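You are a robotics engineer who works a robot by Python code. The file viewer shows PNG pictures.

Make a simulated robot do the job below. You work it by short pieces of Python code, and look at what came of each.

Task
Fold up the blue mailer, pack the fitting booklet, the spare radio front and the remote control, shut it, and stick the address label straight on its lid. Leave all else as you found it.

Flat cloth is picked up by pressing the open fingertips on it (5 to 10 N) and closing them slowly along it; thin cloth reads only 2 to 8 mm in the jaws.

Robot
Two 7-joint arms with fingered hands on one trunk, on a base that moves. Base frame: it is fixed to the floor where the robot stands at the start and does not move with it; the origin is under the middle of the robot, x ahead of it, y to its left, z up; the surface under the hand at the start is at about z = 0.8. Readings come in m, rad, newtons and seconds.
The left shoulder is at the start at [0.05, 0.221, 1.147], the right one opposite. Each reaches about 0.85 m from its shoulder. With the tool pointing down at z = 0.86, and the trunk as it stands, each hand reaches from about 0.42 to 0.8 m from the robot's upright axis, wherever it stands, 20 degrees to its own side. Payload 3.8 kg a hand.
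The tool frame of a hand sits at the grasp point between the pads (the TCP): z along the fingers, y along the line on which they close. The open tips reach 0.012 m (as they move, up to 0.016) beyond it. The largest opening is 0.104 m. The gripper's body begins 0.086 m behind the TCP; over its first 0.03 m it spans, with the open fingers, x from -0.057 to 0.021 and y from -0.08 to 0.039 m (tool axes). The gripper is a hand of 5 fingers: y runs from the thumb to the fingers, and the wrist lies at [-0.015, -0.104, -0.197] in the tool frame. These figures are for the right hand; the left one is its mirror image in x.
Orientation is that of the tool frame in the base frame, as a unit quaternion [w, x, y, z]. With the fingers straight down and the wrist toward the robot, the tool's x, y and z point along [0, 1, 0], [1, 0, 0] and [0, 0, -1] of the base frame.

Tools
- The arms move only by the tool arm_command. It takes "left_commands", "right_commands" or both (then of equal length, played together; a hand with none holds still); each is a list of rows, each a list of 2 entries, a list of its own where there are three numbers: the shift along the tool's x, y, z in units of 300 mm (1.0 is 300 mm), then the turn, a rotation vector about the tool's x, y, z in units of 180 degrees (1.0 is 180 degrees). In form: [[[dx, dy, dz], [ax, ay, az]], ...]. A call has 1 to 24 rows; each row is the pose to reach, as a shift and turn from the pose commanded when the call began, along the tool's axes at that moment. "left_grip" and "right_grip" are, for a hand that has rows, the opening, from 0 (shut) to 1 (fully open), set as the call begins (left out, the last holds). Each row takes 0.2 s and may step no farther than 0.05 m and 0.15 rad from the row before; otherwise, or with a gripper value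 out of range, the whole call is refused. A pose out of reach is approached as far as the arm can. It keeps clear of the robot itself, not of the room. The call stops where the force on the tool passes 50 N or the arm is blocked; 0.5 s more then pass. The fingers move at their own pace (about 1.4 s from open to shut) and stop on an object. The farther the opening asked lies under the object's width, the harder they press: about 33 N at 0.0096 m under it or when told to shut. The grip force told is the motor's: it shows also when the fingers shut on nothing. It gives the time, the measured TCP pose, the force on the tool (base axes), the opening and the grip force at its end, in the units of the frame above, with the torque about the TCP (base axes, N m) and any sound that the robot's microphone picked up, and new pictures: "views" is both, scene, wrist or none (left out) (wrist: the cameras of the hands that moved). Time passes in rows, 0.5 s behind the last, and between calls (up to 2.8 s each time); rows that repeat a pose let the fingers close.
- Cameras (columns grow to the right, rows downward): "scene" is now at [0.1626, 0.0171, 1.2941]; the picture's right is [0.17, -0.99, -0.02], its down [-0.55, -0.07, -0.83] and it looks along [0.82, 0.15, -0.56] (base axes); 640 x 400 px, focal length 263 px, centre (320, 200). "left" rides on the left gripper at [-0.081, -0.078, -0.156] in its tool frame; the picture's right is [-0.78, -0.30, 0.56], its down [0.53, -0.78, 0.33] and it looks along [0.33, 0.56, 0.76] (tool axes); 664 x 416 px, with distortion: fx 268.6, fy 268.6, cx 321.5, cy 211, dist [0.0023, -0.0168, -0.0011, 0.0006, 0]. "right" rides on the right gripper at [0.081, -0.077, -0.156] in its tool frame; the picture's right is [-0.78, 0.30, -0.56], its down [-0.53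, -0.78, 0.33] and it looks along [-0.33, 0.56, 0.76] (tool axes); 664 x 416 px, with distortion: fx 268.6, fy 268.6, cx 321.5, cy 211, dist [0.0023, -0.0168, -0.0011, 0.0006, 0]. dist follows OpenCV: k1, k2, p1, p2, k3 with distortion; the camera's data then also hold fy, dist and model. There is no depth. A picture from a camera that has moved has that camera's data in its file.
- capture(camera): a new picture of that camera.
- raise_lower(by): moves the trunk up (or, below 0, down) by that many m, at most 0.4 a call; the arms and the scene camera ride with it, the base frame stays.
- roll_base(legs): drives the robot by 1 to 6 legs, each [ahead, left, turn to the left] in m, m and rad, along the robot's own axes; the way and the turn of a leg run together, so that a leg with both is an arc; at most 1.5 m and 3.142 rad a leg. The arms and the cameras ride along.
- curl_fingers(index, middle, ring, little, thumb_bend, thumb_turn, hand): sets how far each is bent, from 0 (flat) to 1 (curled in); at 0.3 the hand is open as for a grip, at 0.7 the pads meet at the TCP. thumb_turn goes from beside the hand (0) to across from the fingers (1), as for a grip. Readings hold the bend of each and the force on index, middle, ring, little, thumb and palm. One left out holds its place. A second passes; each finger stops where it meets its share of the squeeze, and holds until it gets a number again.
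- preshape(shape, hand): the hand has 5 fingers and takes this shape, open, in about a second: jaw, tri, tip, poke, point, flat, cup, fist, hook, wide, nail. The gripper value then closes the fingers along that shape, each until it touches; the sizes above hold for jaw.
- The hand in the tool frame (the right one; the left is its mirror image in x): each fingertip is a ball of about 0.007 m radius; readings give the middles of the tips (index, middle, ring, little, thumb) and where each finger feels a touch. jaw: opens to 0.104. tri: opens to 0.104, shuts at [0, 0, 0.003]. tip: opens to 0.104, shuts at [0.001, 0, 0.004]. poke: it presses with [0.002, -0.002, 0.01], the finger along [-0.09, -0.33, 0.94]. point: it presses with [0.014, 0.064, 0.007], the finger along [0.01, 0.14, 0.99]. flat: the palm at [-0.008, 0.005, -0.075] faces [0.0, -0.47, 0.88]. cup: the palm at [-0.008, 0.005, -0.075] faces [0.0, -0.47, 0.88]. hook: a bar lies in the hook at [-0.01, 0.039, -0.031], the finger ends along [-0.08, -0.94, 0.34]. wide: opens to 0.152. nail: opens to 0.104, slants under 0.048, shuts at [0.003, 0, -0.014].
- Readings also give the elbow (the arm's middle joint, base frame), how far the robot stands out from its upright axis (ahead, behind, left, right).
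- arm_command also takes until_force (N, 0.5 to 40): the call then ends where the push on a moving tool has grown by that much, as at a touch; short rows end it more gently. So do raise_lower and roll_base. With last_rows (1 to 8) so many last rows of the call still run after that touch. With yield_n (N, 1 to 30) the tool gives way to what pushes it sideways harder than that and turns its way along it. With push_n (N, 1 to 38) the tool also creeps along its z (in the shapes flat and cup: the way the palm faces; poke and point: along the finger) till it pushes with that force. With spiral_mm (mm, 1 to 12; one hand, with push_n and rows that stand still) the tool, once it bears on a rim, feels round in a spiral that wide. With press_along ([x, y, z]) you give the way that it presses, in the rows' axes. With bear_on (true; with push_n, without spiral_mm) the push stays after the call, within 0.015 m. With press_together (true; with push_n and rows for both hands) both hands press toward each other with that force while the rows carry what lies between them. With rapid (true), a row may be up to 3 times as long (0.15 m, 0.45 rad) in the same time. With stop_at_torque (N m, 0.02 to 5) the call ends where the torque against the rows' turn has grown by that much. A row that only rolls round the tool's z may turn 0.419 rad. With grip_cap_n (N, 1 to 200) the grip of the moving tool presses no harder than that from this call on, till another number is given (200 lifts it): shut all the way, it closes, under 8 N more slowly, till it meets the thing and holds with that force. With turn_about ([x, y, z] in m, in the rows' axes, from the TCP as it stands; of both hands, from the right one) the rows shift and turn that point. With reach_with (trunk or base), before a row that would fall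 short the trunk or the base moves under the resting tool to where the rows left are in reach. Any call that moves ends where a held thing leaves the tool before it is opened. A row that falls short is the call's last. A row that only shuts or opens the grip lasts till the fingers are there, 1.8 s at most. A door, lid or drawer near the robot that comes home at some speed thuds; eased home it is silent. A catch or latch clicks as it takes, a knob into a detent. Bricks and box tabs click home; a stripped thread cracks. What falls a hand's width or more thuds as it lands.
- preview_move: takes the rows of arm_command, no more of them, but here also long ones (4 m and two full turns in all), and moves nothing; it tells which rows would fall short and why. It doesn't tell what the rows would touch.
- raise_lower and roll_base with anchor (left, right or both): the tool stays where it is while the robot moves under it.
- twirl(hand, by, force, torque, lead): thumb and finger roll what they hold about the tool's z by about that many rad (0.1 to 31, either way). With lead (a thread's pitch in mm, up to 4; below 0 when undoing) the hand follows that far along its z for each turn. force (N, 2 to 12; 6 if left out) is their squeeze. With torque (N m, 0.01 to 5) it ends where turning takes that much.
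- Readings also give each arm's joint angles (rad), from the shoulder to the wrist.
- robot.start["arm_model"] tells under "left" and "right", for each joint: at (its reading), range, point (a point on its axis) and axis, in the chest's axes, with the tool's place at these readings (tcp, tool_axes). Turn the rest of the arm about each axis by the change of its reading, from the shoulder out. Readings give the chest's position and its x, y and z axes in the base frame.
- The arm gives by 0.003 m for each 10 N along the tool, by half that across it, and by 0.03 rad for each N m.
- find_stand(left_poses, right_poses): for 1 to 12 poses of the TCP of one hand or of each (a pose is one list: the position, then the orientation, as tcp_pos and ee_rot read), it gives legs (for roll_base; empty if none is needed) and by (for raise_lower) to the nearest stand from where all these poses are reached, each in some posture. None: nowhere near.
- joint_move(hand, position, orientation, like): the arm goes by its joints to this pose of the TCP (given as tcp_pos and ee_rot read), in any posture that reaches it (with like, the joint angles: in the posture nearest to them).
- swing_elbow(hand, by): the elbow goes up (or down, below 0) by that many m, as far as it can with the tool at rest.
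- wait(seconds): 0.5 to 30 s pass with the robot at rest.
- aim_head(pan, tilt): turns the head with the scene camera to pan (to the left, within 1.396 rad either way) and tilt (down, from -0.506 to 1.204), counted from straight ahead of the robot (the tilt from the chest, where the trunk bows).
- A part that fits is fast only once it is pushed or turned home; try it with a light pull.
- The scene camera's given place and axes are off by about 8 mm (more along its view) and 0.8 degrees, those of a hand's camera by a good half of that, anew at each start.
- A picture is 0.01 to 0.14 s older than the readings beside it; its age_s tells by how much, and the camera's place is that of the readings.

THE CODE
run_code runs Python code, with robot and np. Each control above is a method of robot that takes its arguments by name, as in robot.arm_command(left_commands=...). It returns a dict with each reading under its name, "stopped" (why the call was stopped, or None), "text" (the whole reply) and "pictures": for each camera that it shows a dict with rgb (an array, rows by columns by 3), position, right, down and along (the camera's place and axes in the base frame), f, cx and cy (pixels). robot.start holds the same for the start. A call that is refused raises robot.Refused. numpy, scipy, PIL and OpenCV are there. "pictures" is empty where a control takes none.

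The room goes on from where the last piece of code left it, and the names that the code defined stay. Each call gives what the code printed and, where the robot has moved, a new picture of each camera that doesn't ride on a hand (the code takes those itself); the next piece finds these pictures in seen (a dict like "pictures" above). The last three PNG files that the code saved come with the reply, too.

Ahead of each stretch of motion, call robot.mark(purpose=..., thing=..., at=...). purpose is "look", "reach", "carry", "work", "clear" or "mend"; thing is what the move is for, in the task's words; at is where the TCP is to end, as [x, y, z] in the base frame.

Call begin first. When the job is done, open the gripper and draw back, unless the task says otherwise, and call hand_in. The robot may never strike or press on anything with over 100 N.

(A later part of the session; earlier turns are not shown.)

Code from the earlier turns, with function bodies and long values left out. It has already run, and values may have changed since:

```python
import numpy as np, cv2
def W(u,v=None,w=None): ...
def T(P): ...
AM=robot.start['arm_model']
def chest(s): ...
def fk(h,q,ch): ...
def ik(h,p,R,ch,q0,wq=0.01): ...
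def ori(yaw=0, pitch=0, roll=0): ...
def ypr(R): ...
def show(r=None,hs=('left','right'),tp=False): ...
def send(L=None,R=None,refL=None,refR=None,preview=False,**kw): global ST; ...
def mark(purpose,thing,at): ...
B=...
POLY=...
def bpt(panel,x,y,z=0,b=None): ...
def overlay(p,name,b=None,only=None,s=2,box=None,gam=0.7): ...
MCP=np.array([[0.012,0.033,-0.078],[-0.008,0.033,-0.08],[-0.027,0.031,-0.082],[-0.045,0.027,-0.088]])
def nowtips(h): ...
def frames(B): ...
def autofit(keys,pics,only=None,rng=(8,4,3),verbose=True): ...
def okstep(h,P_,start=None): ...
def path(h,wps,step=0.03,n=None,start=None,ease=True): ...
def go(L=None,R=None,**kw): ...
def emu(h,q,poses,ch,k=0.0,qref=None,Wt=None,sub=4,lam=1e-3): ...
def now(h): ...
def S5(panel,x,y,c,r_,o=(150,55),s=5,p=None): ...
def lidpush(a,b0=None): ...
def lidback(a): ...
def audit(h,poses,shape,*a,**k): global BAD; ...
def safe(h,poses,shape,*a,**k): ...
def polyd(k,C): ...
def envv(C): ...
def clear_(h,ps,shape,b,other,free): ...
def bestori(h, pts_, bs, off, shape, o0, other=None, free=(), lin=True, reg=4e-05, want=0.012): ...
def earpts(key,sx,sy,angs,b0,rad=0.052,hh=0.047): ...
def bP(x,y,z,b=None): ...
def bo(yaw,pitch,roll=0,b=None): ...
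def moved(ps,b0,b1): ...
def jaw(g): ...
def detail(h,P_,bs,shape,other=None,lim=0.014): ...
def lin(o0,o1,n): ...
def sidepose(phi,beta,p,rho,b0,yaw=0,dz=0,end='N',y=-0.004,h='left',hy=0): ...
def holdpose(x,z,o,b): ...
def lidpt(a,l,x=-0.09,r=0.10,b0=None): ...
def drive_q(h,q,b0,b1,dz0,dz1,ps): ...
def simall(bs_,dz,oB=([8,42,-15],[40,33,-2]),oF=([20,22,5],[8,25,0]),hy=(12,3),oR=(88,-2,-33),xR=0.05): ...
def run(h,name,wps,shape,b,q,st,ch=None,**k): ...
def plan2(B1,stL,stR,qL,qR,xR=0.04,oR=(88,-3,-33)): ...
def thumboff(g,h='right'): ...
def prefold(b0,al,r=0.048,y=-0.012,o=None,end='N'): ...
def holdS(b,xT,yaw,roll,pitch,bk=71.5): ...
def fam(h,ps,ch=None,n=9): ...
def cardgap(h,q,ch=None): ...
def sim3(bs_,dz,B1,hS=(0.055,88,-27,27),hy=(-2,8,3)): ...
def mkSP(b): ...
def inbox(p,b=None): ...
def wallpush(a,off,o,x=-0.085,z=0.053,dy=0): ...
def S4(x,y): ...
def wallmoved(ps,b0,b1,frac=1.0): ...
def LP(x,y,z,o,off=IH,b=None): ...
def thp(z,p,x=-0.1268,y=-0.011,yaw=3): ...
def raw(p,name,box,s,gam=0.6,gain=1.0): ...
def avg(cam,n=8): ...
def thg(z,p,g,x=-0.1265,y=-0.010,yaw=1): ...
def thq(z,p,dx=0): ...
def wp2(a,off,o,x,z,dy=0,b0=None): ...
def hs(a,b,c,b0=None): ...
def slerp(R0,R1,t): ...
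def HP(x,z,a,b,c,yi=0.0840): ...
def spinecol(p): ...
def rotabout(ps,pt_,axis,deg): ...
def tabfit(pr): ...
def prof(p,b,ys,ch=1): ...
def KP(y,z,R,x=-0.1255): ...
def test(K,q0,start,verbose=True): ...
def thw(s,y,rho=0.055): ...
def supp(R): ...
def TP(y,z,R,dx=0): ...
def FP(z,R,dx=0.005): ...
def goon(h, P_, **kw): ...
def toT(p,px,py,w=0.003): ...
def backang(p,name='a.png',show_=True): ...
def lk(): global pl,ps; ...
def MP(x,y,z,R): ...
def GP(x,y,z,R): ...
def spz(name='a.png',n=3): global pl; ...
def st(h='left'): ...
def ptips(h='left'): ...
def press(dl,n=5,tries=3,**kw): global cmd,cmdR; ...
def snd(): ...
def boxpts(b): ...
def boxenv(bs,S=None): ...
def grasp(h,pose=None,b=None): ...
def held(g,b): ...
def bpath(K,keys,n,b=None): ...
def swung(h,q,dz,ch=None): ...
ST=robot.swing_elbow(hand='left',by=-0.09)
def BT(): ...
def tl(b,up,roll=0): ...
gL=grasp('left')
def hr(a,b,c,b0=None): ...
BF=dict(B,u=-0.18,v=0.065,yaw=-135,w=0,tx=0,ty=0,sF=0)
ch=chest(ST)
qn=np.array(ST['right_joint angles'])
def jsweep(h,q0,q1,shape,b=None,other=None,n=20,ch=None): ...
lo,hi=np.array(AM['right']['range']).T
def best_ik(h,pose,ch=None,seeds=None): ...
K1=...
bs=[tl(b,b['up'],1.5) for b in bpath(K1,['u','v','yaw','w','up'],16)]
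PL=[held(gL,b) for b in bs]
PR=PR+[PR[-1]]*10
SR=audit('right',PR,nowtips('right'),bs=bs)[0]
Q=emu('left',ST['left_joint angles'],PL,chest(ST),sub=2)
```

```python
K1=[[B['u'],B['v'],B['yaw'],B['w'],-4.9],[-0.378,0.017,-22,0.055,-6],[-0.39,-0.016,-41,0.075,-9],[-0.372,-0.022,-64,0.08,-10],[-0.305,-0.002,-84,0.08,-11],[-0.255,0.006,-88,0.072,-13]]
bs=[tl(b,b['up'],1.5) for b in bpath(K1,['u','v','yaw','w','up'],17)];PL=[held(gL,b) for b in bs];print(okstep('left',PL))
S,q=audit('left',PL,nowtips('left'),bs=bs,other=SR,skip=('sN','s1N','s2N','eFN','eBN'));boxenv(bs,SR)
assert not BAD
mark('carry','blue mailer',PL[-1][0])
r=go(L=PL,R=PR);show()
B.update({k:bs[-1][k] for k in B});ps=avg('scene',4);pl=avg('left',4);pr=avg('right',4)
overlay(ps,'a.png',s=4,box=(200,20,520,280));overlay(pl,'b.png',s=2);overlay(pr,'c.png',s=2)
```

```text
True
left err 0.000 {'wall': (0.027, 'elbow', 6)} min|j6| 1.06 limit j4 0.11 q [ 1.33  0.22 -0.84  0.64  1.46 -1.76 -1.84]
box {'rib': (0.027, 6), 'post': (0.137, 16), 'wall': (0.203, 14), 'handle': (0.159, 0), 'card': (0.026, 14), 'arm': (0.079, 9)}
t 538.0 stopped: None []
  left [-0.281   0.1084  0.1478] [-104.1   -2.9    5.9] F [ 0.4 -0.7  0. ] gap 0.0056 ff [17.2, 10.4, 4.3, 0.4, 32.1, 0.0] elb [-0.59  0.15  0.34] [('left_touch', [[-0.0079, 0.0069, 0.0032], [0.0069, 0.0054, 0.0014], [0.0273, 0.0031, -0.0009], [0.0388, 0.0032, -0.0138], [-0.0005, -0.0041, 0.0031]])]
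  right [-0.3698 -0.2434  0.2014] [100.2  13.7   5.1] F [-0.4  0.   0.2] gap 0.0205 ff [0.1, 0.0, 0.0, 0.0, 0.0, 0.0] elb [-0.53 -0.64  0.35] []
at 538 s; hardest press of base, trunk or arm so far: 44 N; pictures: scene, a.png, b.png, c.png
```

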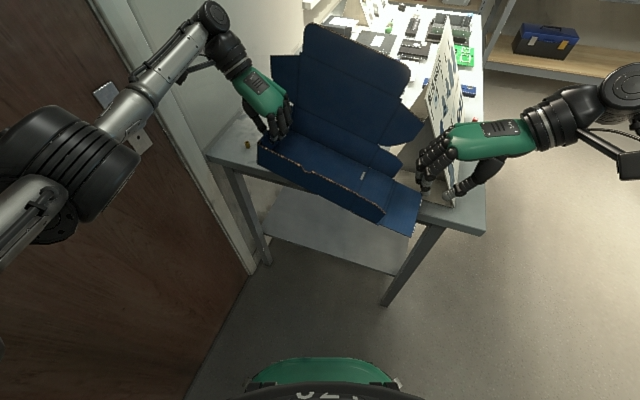

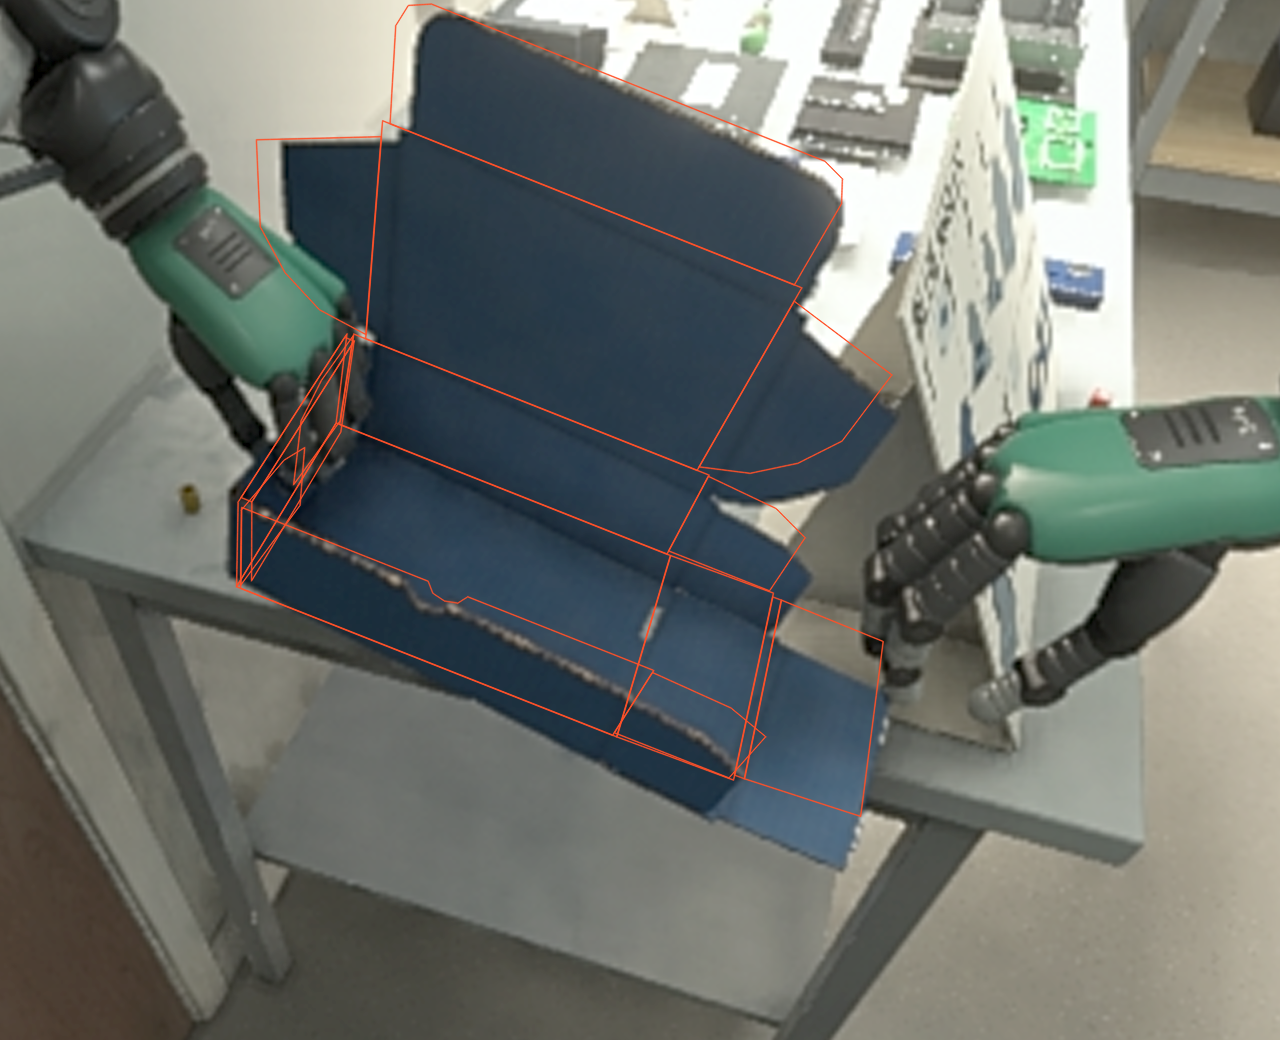

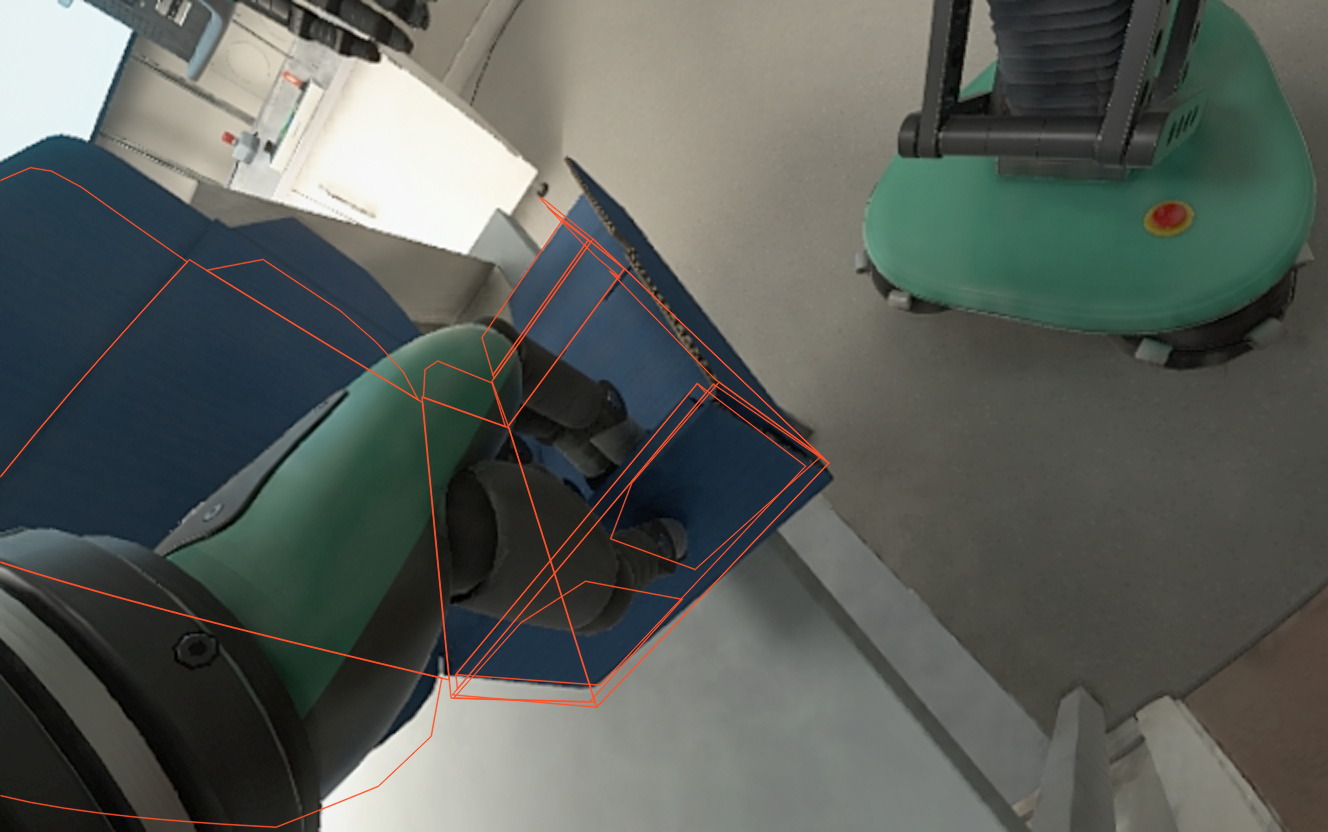

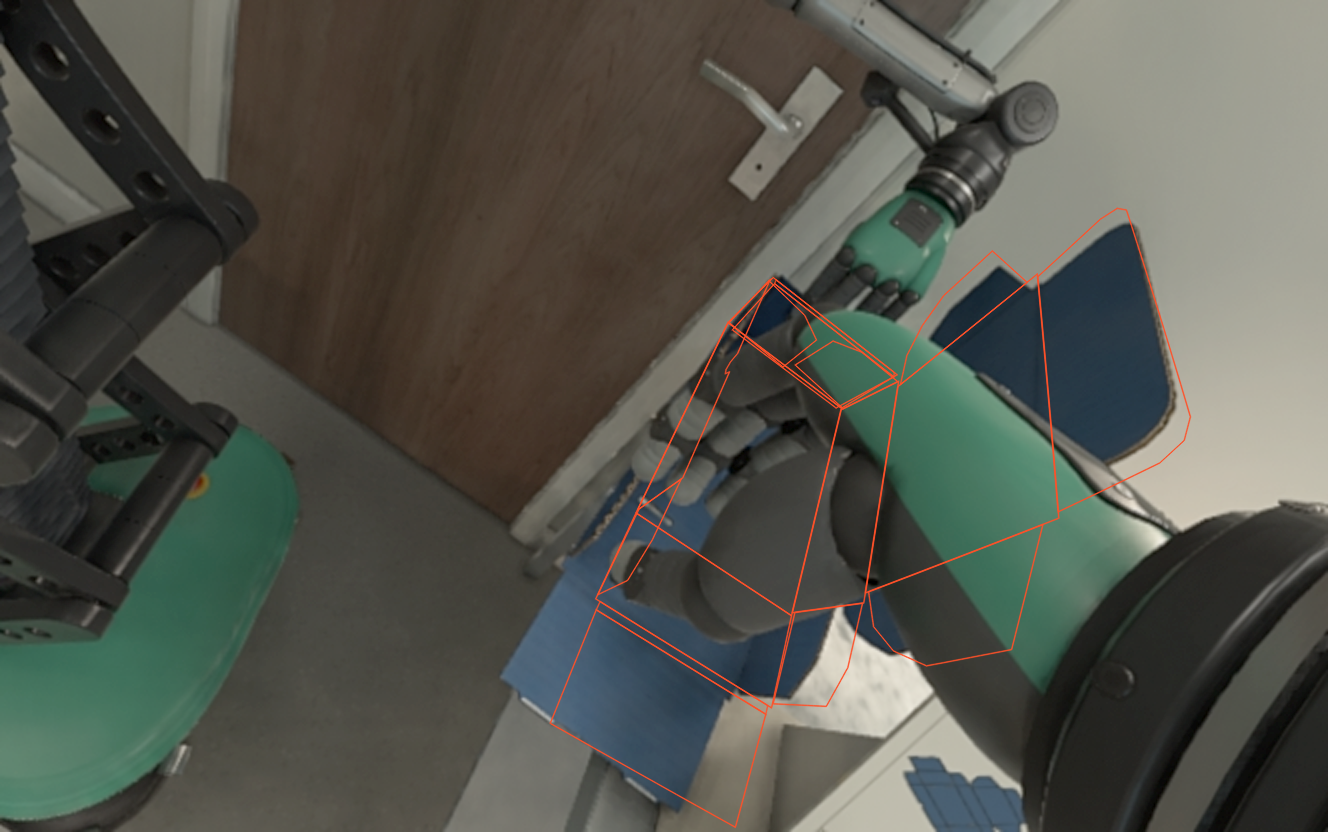

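```python
B.update(u=-0.272,v=0.003,yaw=-96,w=0.068);B.update(tl(B,-15,0))
autofit(['u','v','yaw','w','tx','ty','sF'],[ps,pl,pr],rng=(14,10,6,4,3))
overlay(ps,'a.png',s=4,box=(200,20,520,280));overlay(pl,'b.png',s=2);overlay(pr,'c.png',s=2)
def corners():
    for k,x,y in [('base',0.117,-0.075),('base',0.117,0.075),('s2F',0.264,-0.068),('s2F',0.264,0.068),('base',-0.117,-0.075),('base',-0.117,0.075)]: print(k,bpt(k,x,y).round(4))
corners();print(grasp('left')[0], ypr(grasp('left')[1]));st('left');print(ST['left_torque'])
```

```text
{'u': -0.2656, 'v': 0.0043, 'yaw': -94.7, 'w': 0.0702, 'tx': 13.2, 'ty': -0.3, 'sF': 2.8} n [241, 156, 101] med 0.87
base [-0.3499 -0.1033  0.046 ]
base [-0.2004 -0.1153  0.044 ]
s2F [-0.3549 -0.2479  0.0195]
s2F [-0.2193 -0.2588  0.0177]
base [-0.3309  0.1238  0.0994]
base [-0.1814  0.1118  0.0974]
[-0.11717408 -0.02465234  0.05031758] [-7.7 10.1  8.6]
tips [[-107.9, -32.5, 46.8], [-106.6, -17.8, 49.6], [-106.5, 0.7, 55.8], [-106.0, 11.1, 71.2], [-124.6, -24.1, 46.9]]
touch [[-110.9, -33.1, 47.2], [-110.7, -18.6, 50.9], [-110.7, 1.5, 55.8], [-111.6, 11.2, 70.1], [-120.6, -24.1, 46.5]]
[0.12, -0.04, -0.03]
at 538 s; hardest press of base, trunk or arm so far: 44 N; pictures: a.png, b.png, c.png
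```

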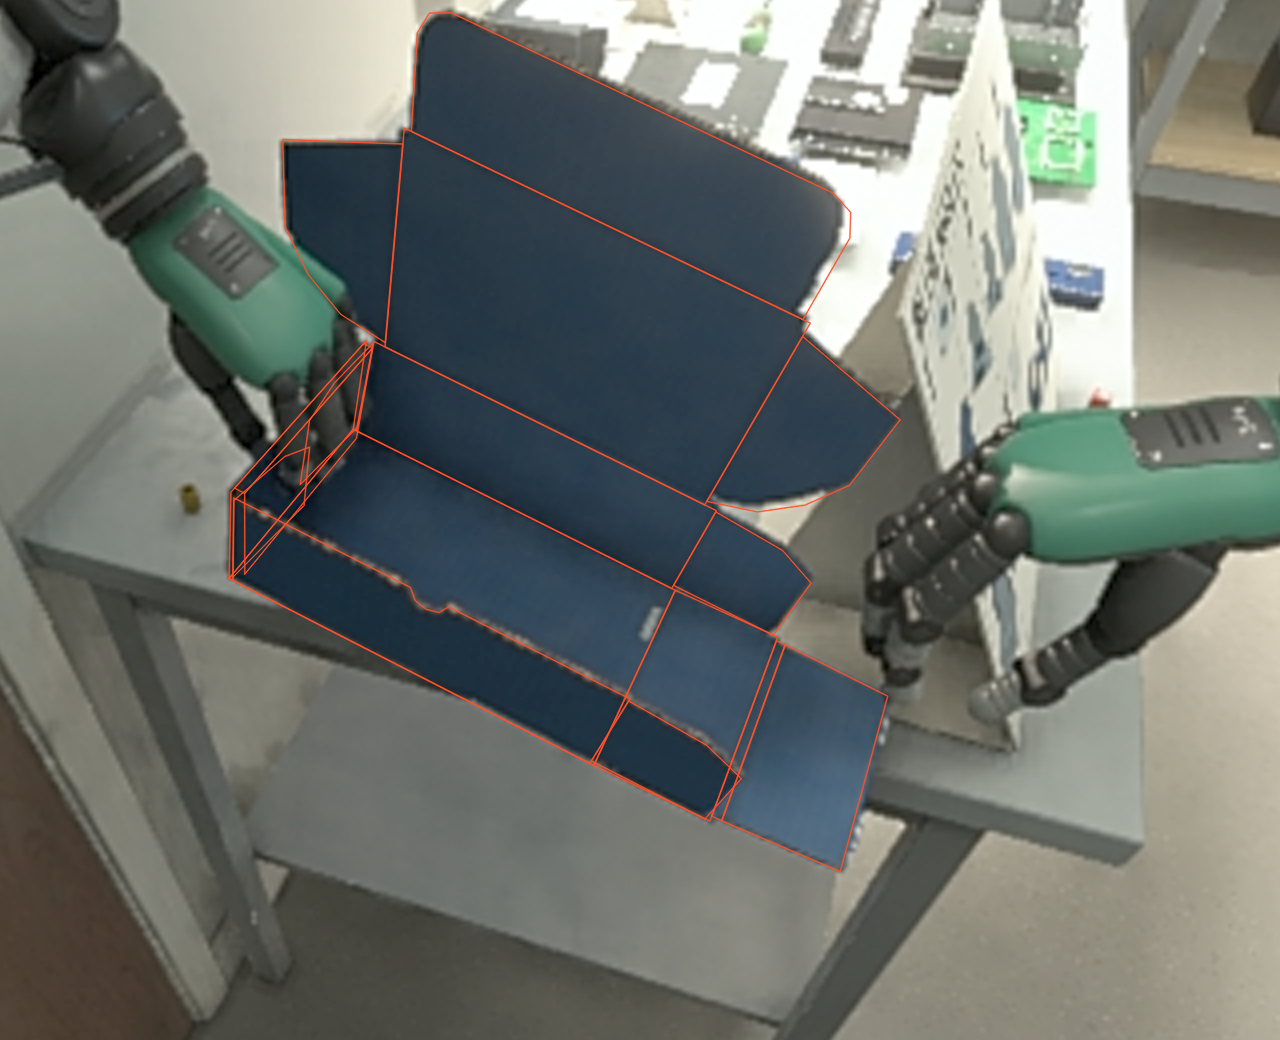

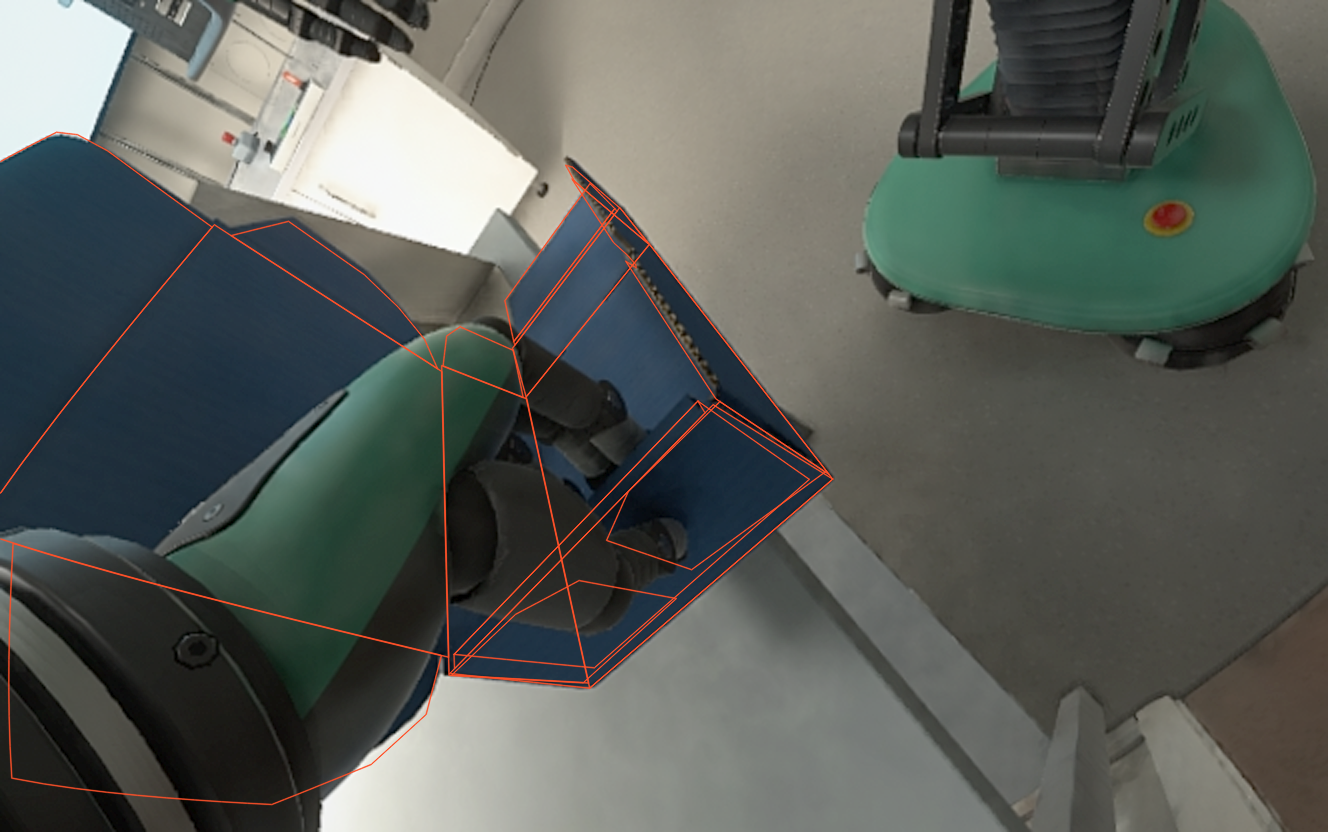

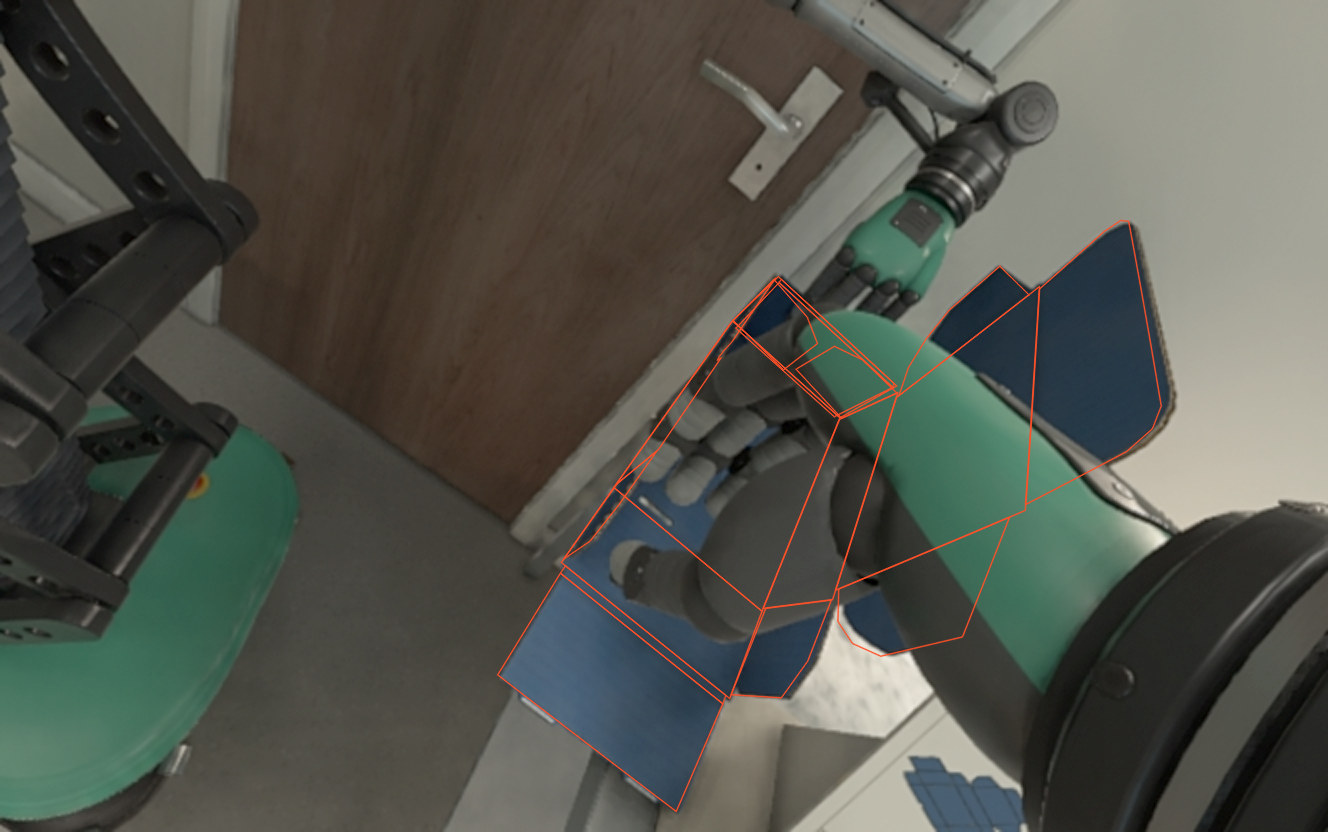

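```python
bT=dict(B,u=-0.248,v=0.004,yaw=-94,w=0,tx=0,ty=0,sF=0)
gl=(np.array([-0.117,-0.0245,0.0505]),ori(-5.5,-5,7.5));pe=held(gl,bT);print(pe[0],ypr(pe[1]))
PL=path('left',[(np.array([-0.272,0.112,0.128]),ori(-102.5,-3.5,6.5)),pe],step=0.018)
S,q=audit('left',PL,nowtips('left'),bs=bT,other=now('right'),skip=('sN','s1N','s2N','eFN','eBN'));print(len(PL))
assert not BAD
r=go(L=PL);show(hs=('left',))
B.update(bT);ps=avg('scene',4);pl=avg('left',4);pr=avg('right',4)
autofit(['u','v','yaw','w','tx','ty'],[ps,pl,pr],rng=(10,6,4,3));corners()
overlay(ps,'a.png',s=4,box=(200,20,520,280));overlay(pl,'b.png',s=2);overlay(pr,'c.png',s=2)
```

```text
[-0.26427881  0.12242403  0.052     ] [-99.5  -5.    7.5]
left err 0.523 {} min|j6| 1.35 limit j2 0.00 q [ 2.07 -0.4  -0.85  0.03  1.39 -1.35 -3.  ]
7
Traceback (most recent call last):
  File "code346", line 6, in <module>
    r=go(L=PL);show(hs=('left',))
  File "code61", line 5, in go
    r=_go(L=L,R=R,**kw)
  File "code21", line 16, in go
    if 'every row is in reach' not in r['text']: raise RuntimeError(r['text'])
                                                 ^^^^^^^^^^^^^^^^^^^^^^^^^^^^^
RuntimeError: left hand would fall short: row 6, 7 (row 6: the arm is stretched; short by 0.009 m and 0.0 rad; the last pose is in reach with the trunk moved by -0.1 m; with reach_with the robot looks for a place from which the rows are in reach)
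left fingertips at the last pose, as now bent (base frame): [[0.518, 0.238, 0.846], [0.529, 0.229, 0.849], [0.545, 0.218, 0.854], [0.551, 0.209, 0.869], [0.533, 0.248, 0.85]]
at 538 s; hardest press of base, trunk or arm so far: 44 N; pictures: scene
```

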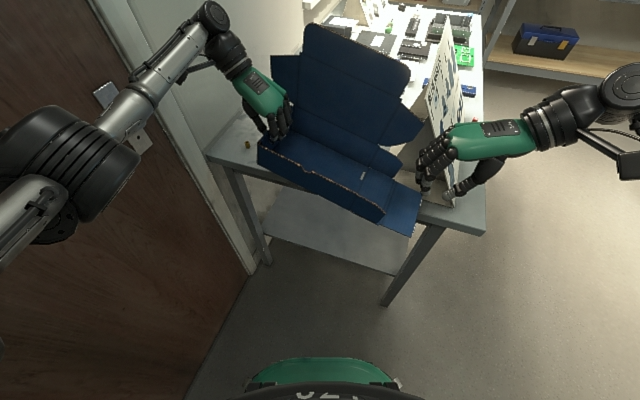

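```python
bT=dict(B,u=-0.252,v=-0.002,yaw=-92.5,w=0,tx=0,ty=0,sF=0)
gl=(np.array([-0.117,-0.0245,0.0505]),ori(-5,-7.5,7.5));pe=held(gl,bT);print(pe[0],ypr(pe[1]))
PL=path('left',[(np.array([-0.274,0.110,0.125]),ori(-102,-4,6.5)),pe],step=0.018)
S,q=audit('left',PL,nowtips('left'),bs=bT,other=now('right'),skip=('sN','s1N','s2N','eFN','eBN'));print(len(PL))
assert not BAD and q[3]>0.25
r=go(L=PL);show(hs=('left',))
B.update(bT);ps=avg('scene',4);pl=avg('left',4);pr=avg('right',4)
autofit(['u','v','yaw','w','tx','ty'],[ps,pl,pr],rng=(10,6,4,3));corners()
overlay(ps,'a.png',s=4,box=(200,20,520,280));overlay(pl,'b.png',s=2);overlay(pr,'c.png',s=2)
```

```text
[-0.27137321  0.11595732  0.052     ] [-97.5  -7.5   7.5]
left err 0.000 {} min|j6| 1.51 limit j6 0.28 q [ 1.22  0.18 -0.87  0.55  1.37 -1.51 -1.87]
7
t 539.8 stopped: None []
  left [-0.2741  0.1154  0.0506] [-97.6  -7.1   7.4] F [-0.8 -0.8  0.6] gap 0.0056 ff [16.8, 9.1, 4.1, 0.1, 30.0, 0.1] elb [-0.6   0.14  0.3 ] [('left_touch', [[-0.005, 0.0035, 0.0033], [0.0088, 0.0032, 0.0019], [0.0274, 0.0014, -0.0012], None, [0.0014, -0.0058, 0.0015]])]
{'u': -0.254, 'v': -0.0011, 'yaw': -94.0, 'w': 0.0036, 'tx': -1.2, 'ty': -1.9} n [208, 182, 79] med 0.72
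base [-0.3369 -0.1126  0.0048]
base [-0.1874 -0.123   0.0099]
s2F [-0.3402 -0.2597  0.0078]
s2F [-0.2046 -0.2691  0.0125]
base [-3.206e-01  1.208e-01  3.000e-04]
base [-0.171   0.1104  0.0054]
at 540 s; hardest press of base, trunk or arm so far: 44 N; pictures: scene, a.png, b.png, c.png
```

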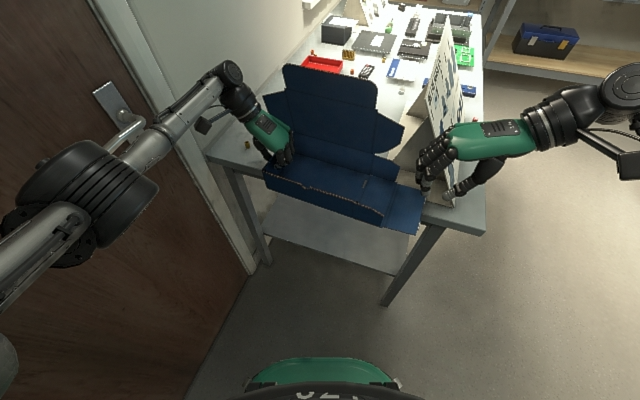

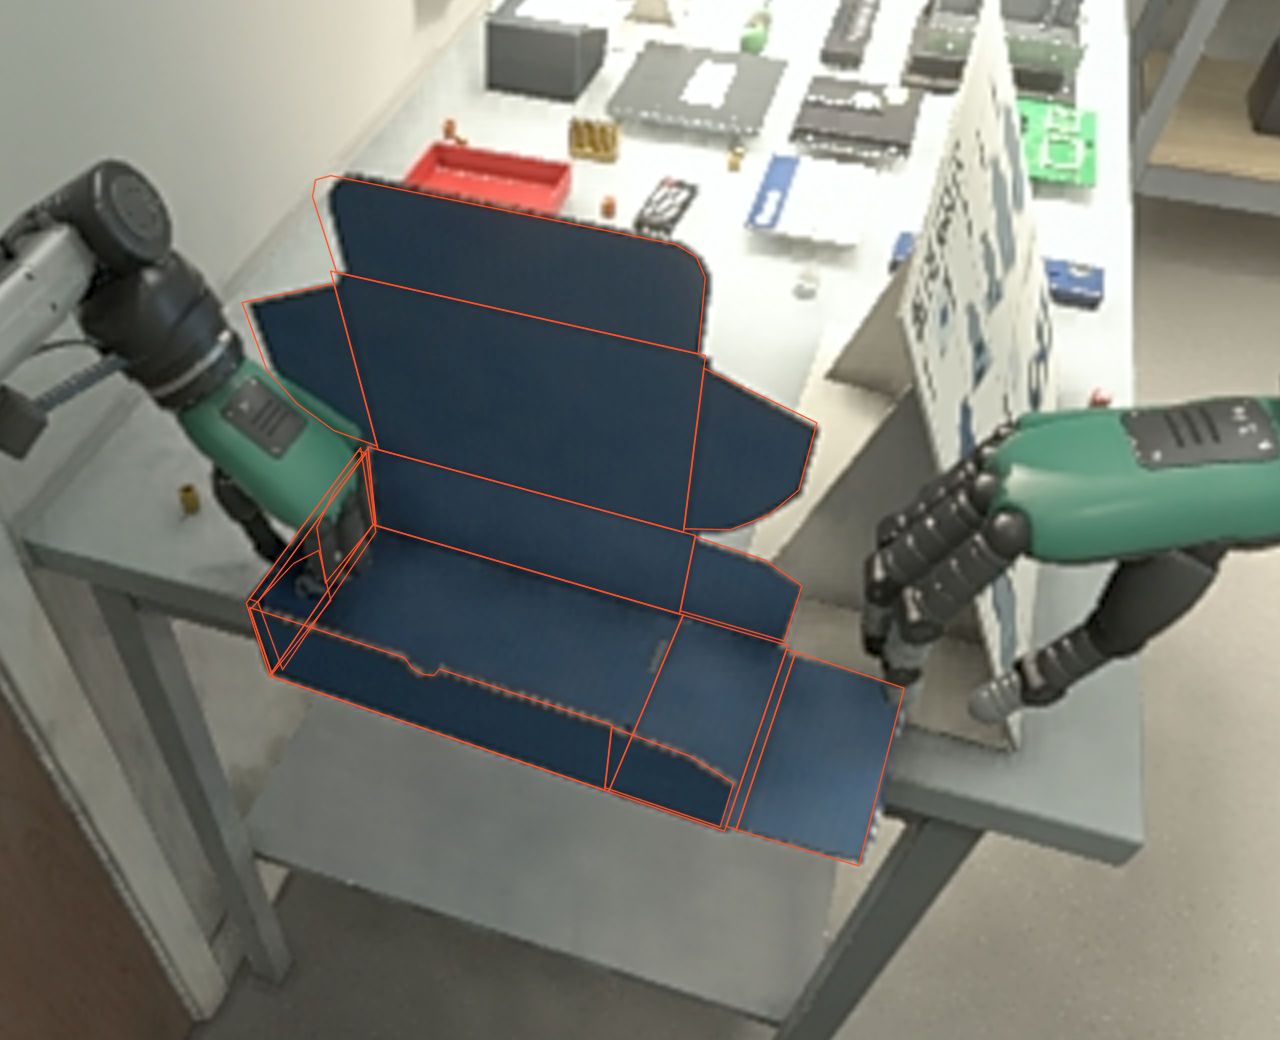

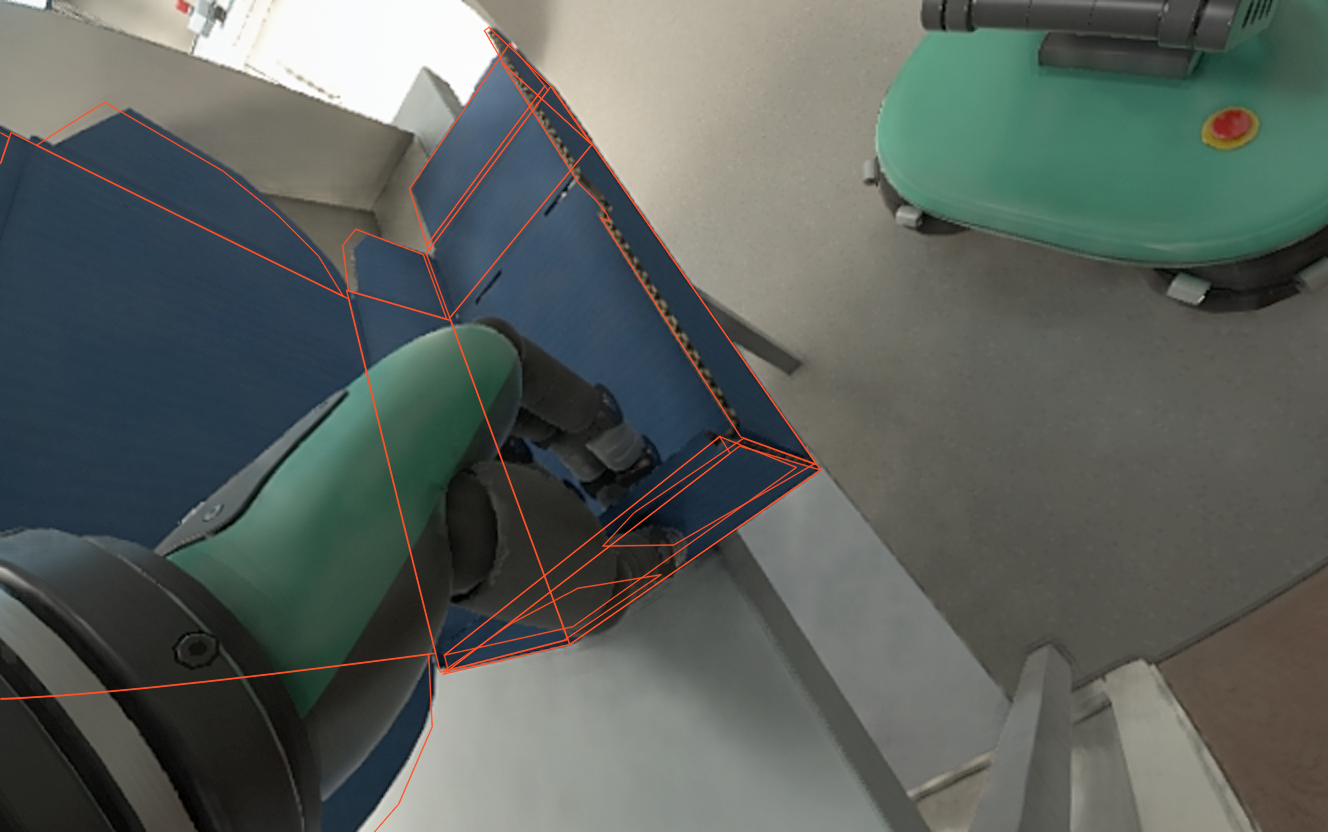

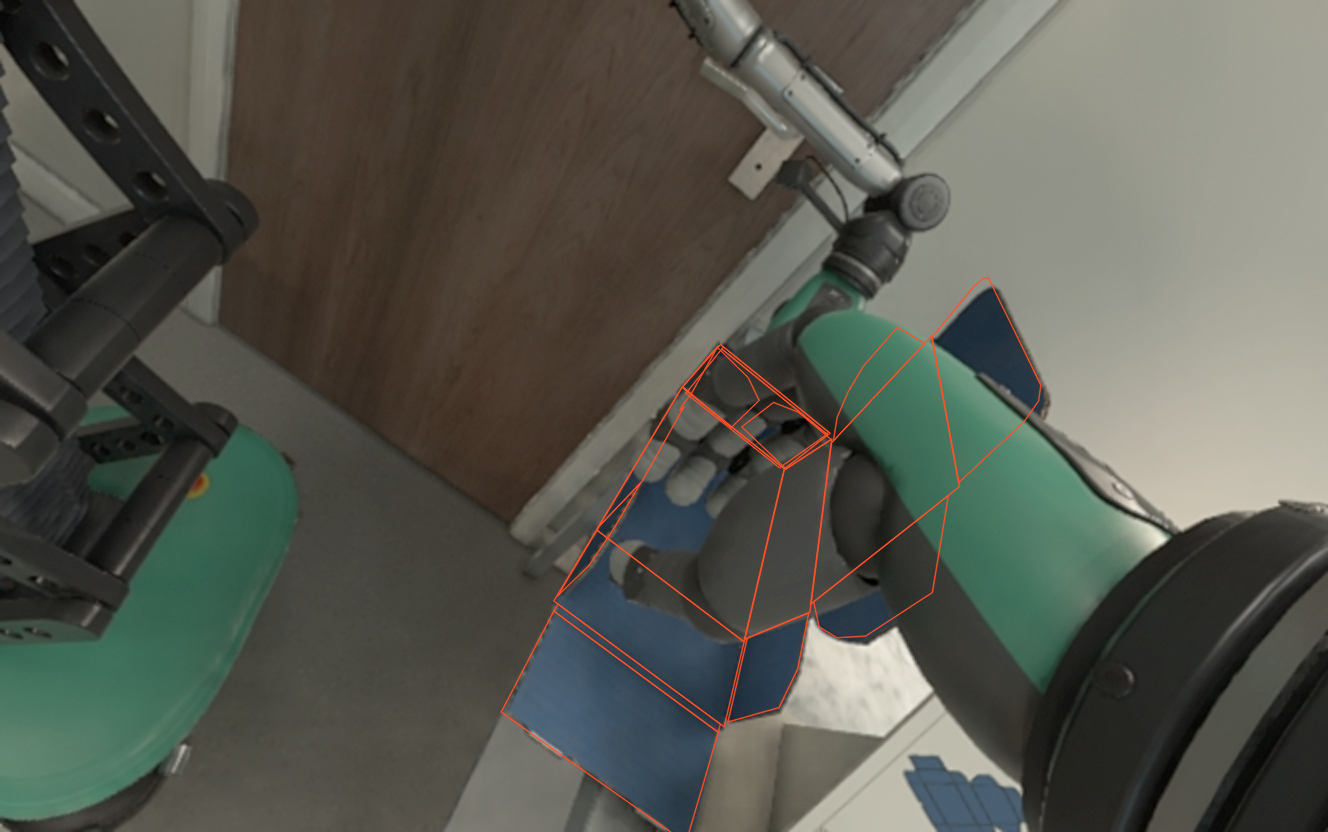

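```python
B.update(w=0,tx=0,ty=0);autofit(['u','v','yaw','lid','tuck','back'],[ps,pr],rng=(6,4,3))
def com(b=None):
    F=frames(b or B);m=0;c=0
    for k,v in POLY.items():
        M=cv2.moments(np.array(v,np.float32)*1000);a=abs(M['m00'])/1e6;x=np.array([M['m10']/M['m00']/1000,M['m01']/M['m00']/1000,0,1]);m+=a;c=c+a*(F[k]@x)[:3]
    return c/m
print('com',com().round(3),inbox(com()).round(3))
print('shoulders',T(fk('left',ST['left_joint angles'],ch)[2][1]).round(3),T(fk('right',ST['right_joint angles'],ch)[2][1]).round(3))
for (u,v,yaw) in [(-0.197,0.053,-135),(-0.18,0.065,-135),(-0.19,0.04,-135),(-0.19,0.03,-130),(-0.19,0.04,-140)]:
    b=dict(BF,u=u,v=v,yaw=yaw)
    for x,roll in [(-0.035,-18),(-0.03,-10)]:
        e,q=best_ik('left',(bP(x,-0.075,0.045,b),bo(90,0,roll,b)),seeds=[[1.2,0.3,-0.9,0.8,1.0,-1.3,-0.8]]);print(u,v,yaw,x,roll,round(e,3),q.round(2))
```

```text
{'u': -0.2505, 'v': 0.0025, 'yaw': -93.8, 'lid': 14.1, 'tuck': -0.5, 'back': 86.4} n [203, 71] med 0.59
com [-0.232 -0.009  0.066] [0.01  0.019 0.064]
shoulders [-0.841  0.018  0.41 ] [-0.692 -0.398  0.41 ]
-0.197 0.053 -135 -0.035 -18 0.041 [ 1.29  0.09 -0.63  0.19  1.35 -1.26 -1.17]
-0.197 0.053 -135 -0.03 -10 0.013 [ 1.3   0.08 -0.68  0.19  1.36 -1.22 -1.22]
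-0.18 0.065 -135 -0.035 -18 0.06 [ 1.29  0.1  -0.59  0.19  1.31 -1.22 -1.18]
-0.18 0.065 -135 -0.03 -10 0.032 [ 1.3   0.09 -0.75  0.19  1.43 -1.17 -1.22]
-0.19 0.04 -135 -0.035 -18 0.043 [ 1.29  0.07 -0.66  0.19  1.37 -1.24 -1.15]
-0.19 0.04 -135 -0.03 -10 0.015 [ 1.3   0.06 -0.7   0.19  1.37 -1.2  -1.2 ]
-0.19 0.03 -130 -0.035 -18 0.023 [ 1.28  0.06 -0.66  0.19  1.38 -1.22 -1.08]
-0.19 0.03 -130 -0.03 -10 -0.0 [ 1.2   0.11 -0.66  0.41  1.28 -1.2  -1.01]
-0.19 0.04 -140 -0.035 -18 0.059 [ 1.31  0.08 -0.78  0.19  1.48 -1.25 -1.21]
-0.19 0.04 -140 -0.03 -10 0.031 [ 1.31  0.06 -0.78  0.19  1.44 -1.21 -1.27]
at 540 s; hardest press of base, trunk or arm so far: 44 N; pictures: none, as the robot has not moved
```

```python
import linecache,re
ks=sorted([k for k in linecache.cache if re.fullmatch(r'code\d+',k)],key=lambda k:int(k[4:]));print(len(ks))
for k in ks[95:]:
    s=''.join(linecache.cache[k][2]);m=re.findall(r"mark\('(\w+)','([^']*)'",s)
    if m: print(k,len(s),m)
```

```text
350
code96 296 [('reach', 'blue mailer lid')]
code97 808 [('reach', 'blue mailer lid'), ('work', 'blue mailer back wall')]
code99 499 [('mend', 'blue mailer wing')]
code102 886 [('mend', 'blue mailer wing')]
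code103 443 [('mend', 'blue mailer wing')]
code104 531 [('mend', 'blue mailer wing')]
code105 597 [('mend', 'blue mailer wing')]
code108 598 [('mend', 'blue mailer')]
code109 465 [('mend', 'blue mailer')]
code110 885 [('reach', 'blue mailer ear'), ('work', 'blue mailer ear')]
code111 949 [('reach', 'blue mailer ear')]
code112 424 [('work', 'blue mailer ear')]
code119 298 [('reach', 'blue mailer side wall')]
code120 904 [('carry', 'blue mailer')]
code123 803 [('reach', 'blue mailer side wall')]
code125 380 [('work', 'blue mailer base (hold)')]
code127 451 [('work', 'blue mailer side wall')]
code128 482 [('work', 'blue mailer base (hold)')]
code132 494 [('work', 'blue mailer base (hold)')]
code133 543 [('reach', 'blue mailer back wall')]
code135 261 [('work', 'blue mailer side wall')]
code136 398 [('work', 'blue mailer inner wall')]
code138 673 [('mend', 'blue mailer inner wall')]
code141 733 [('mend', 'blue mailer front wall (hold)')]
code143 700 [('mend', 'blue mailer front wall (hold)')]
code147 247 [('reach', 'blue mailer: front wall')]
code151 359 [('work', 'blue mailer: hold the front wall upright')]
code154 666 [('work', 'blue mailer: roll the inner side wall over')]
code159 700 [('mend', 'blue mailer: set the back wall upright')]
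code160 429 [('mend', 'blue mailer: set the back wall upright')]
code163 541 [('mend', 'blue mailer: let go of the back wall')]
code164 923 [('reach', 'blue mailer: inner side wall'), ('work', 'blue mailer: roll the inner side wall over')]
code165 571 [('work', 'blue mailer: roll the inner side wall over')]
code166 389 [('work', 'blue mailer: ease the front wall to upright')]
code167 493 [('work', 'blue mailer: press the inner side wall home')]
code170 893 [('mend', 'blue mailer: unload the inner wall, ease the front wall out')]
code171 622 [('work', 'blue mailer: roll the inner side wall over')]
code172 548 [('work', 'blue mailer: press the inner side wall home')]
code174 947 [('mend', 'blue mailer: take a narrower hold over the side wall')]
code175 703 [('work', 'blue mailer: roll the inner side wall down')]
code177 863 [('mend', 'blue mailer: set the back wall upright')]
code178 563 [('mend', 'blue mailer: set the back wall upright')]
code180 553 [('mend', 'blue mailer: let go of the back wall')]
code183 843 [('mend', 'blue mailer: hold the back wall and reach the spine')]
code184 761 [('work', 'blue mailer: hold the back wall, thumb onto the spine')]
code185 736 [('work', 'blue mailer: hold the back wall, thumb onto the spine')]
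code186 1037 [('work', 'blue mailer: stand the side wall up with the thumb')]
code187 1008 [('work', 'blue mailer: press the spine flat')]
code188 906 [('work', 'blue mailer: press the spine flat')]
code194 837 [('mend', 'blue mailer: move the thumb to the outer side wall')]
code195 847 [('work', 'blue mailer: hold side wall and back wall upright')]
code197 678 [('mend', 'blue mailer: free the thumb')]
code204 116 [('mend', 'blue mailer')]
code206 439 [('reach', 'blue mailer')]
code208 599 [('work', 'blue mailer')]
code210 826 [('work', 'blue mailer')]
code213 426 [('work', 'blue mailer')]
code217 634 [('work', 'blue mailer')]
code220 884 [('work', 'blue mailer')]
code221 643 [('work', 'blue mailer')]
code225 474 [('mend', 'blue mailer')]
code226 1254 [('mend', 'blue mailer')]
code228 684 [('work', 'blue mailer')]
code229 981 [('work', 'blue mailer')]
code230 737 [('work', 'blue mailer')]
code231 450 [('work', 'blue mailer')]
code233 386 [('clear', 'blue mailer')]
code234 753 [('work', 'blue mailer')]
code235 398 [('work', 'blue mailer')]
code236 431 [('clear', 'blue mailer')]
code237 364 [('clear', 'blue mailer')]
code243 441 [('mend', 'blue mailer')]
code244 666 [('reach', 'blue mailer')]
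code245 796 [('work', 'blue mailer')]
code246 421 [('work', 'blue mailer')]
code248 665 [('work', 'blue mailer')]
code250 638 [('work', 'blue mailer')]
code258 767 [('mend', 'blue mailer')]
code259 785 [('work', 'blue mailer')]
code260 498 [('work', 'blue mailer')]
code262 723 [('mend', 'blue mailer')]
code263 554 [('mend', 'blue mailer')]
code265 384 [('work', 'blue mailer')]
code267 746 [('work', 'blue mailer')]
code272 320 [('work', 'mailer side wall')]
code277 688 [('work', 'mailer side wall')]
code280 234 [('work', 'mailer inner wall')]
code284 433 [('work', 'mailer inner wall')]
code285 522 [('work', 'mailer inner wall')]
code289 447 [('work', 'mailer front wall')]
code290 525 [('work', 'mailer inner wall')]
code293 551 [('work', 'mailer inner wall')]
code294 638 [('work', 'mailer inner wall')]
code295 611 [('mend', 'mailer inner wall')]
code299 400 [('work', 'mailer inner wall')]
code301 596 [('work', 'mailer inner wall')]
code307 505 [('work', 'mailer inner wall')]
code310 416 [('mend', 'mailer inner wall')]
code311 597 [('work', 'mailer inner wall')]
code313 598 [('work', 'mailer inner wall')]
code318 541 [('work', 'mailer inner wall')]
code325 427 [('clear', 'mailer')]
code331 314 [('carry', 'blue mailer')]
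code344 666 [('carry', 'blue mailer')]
at 540 s; hardest press of base, trunk or arm so far: 44 N; pictures: none, as the robot has not moved
```

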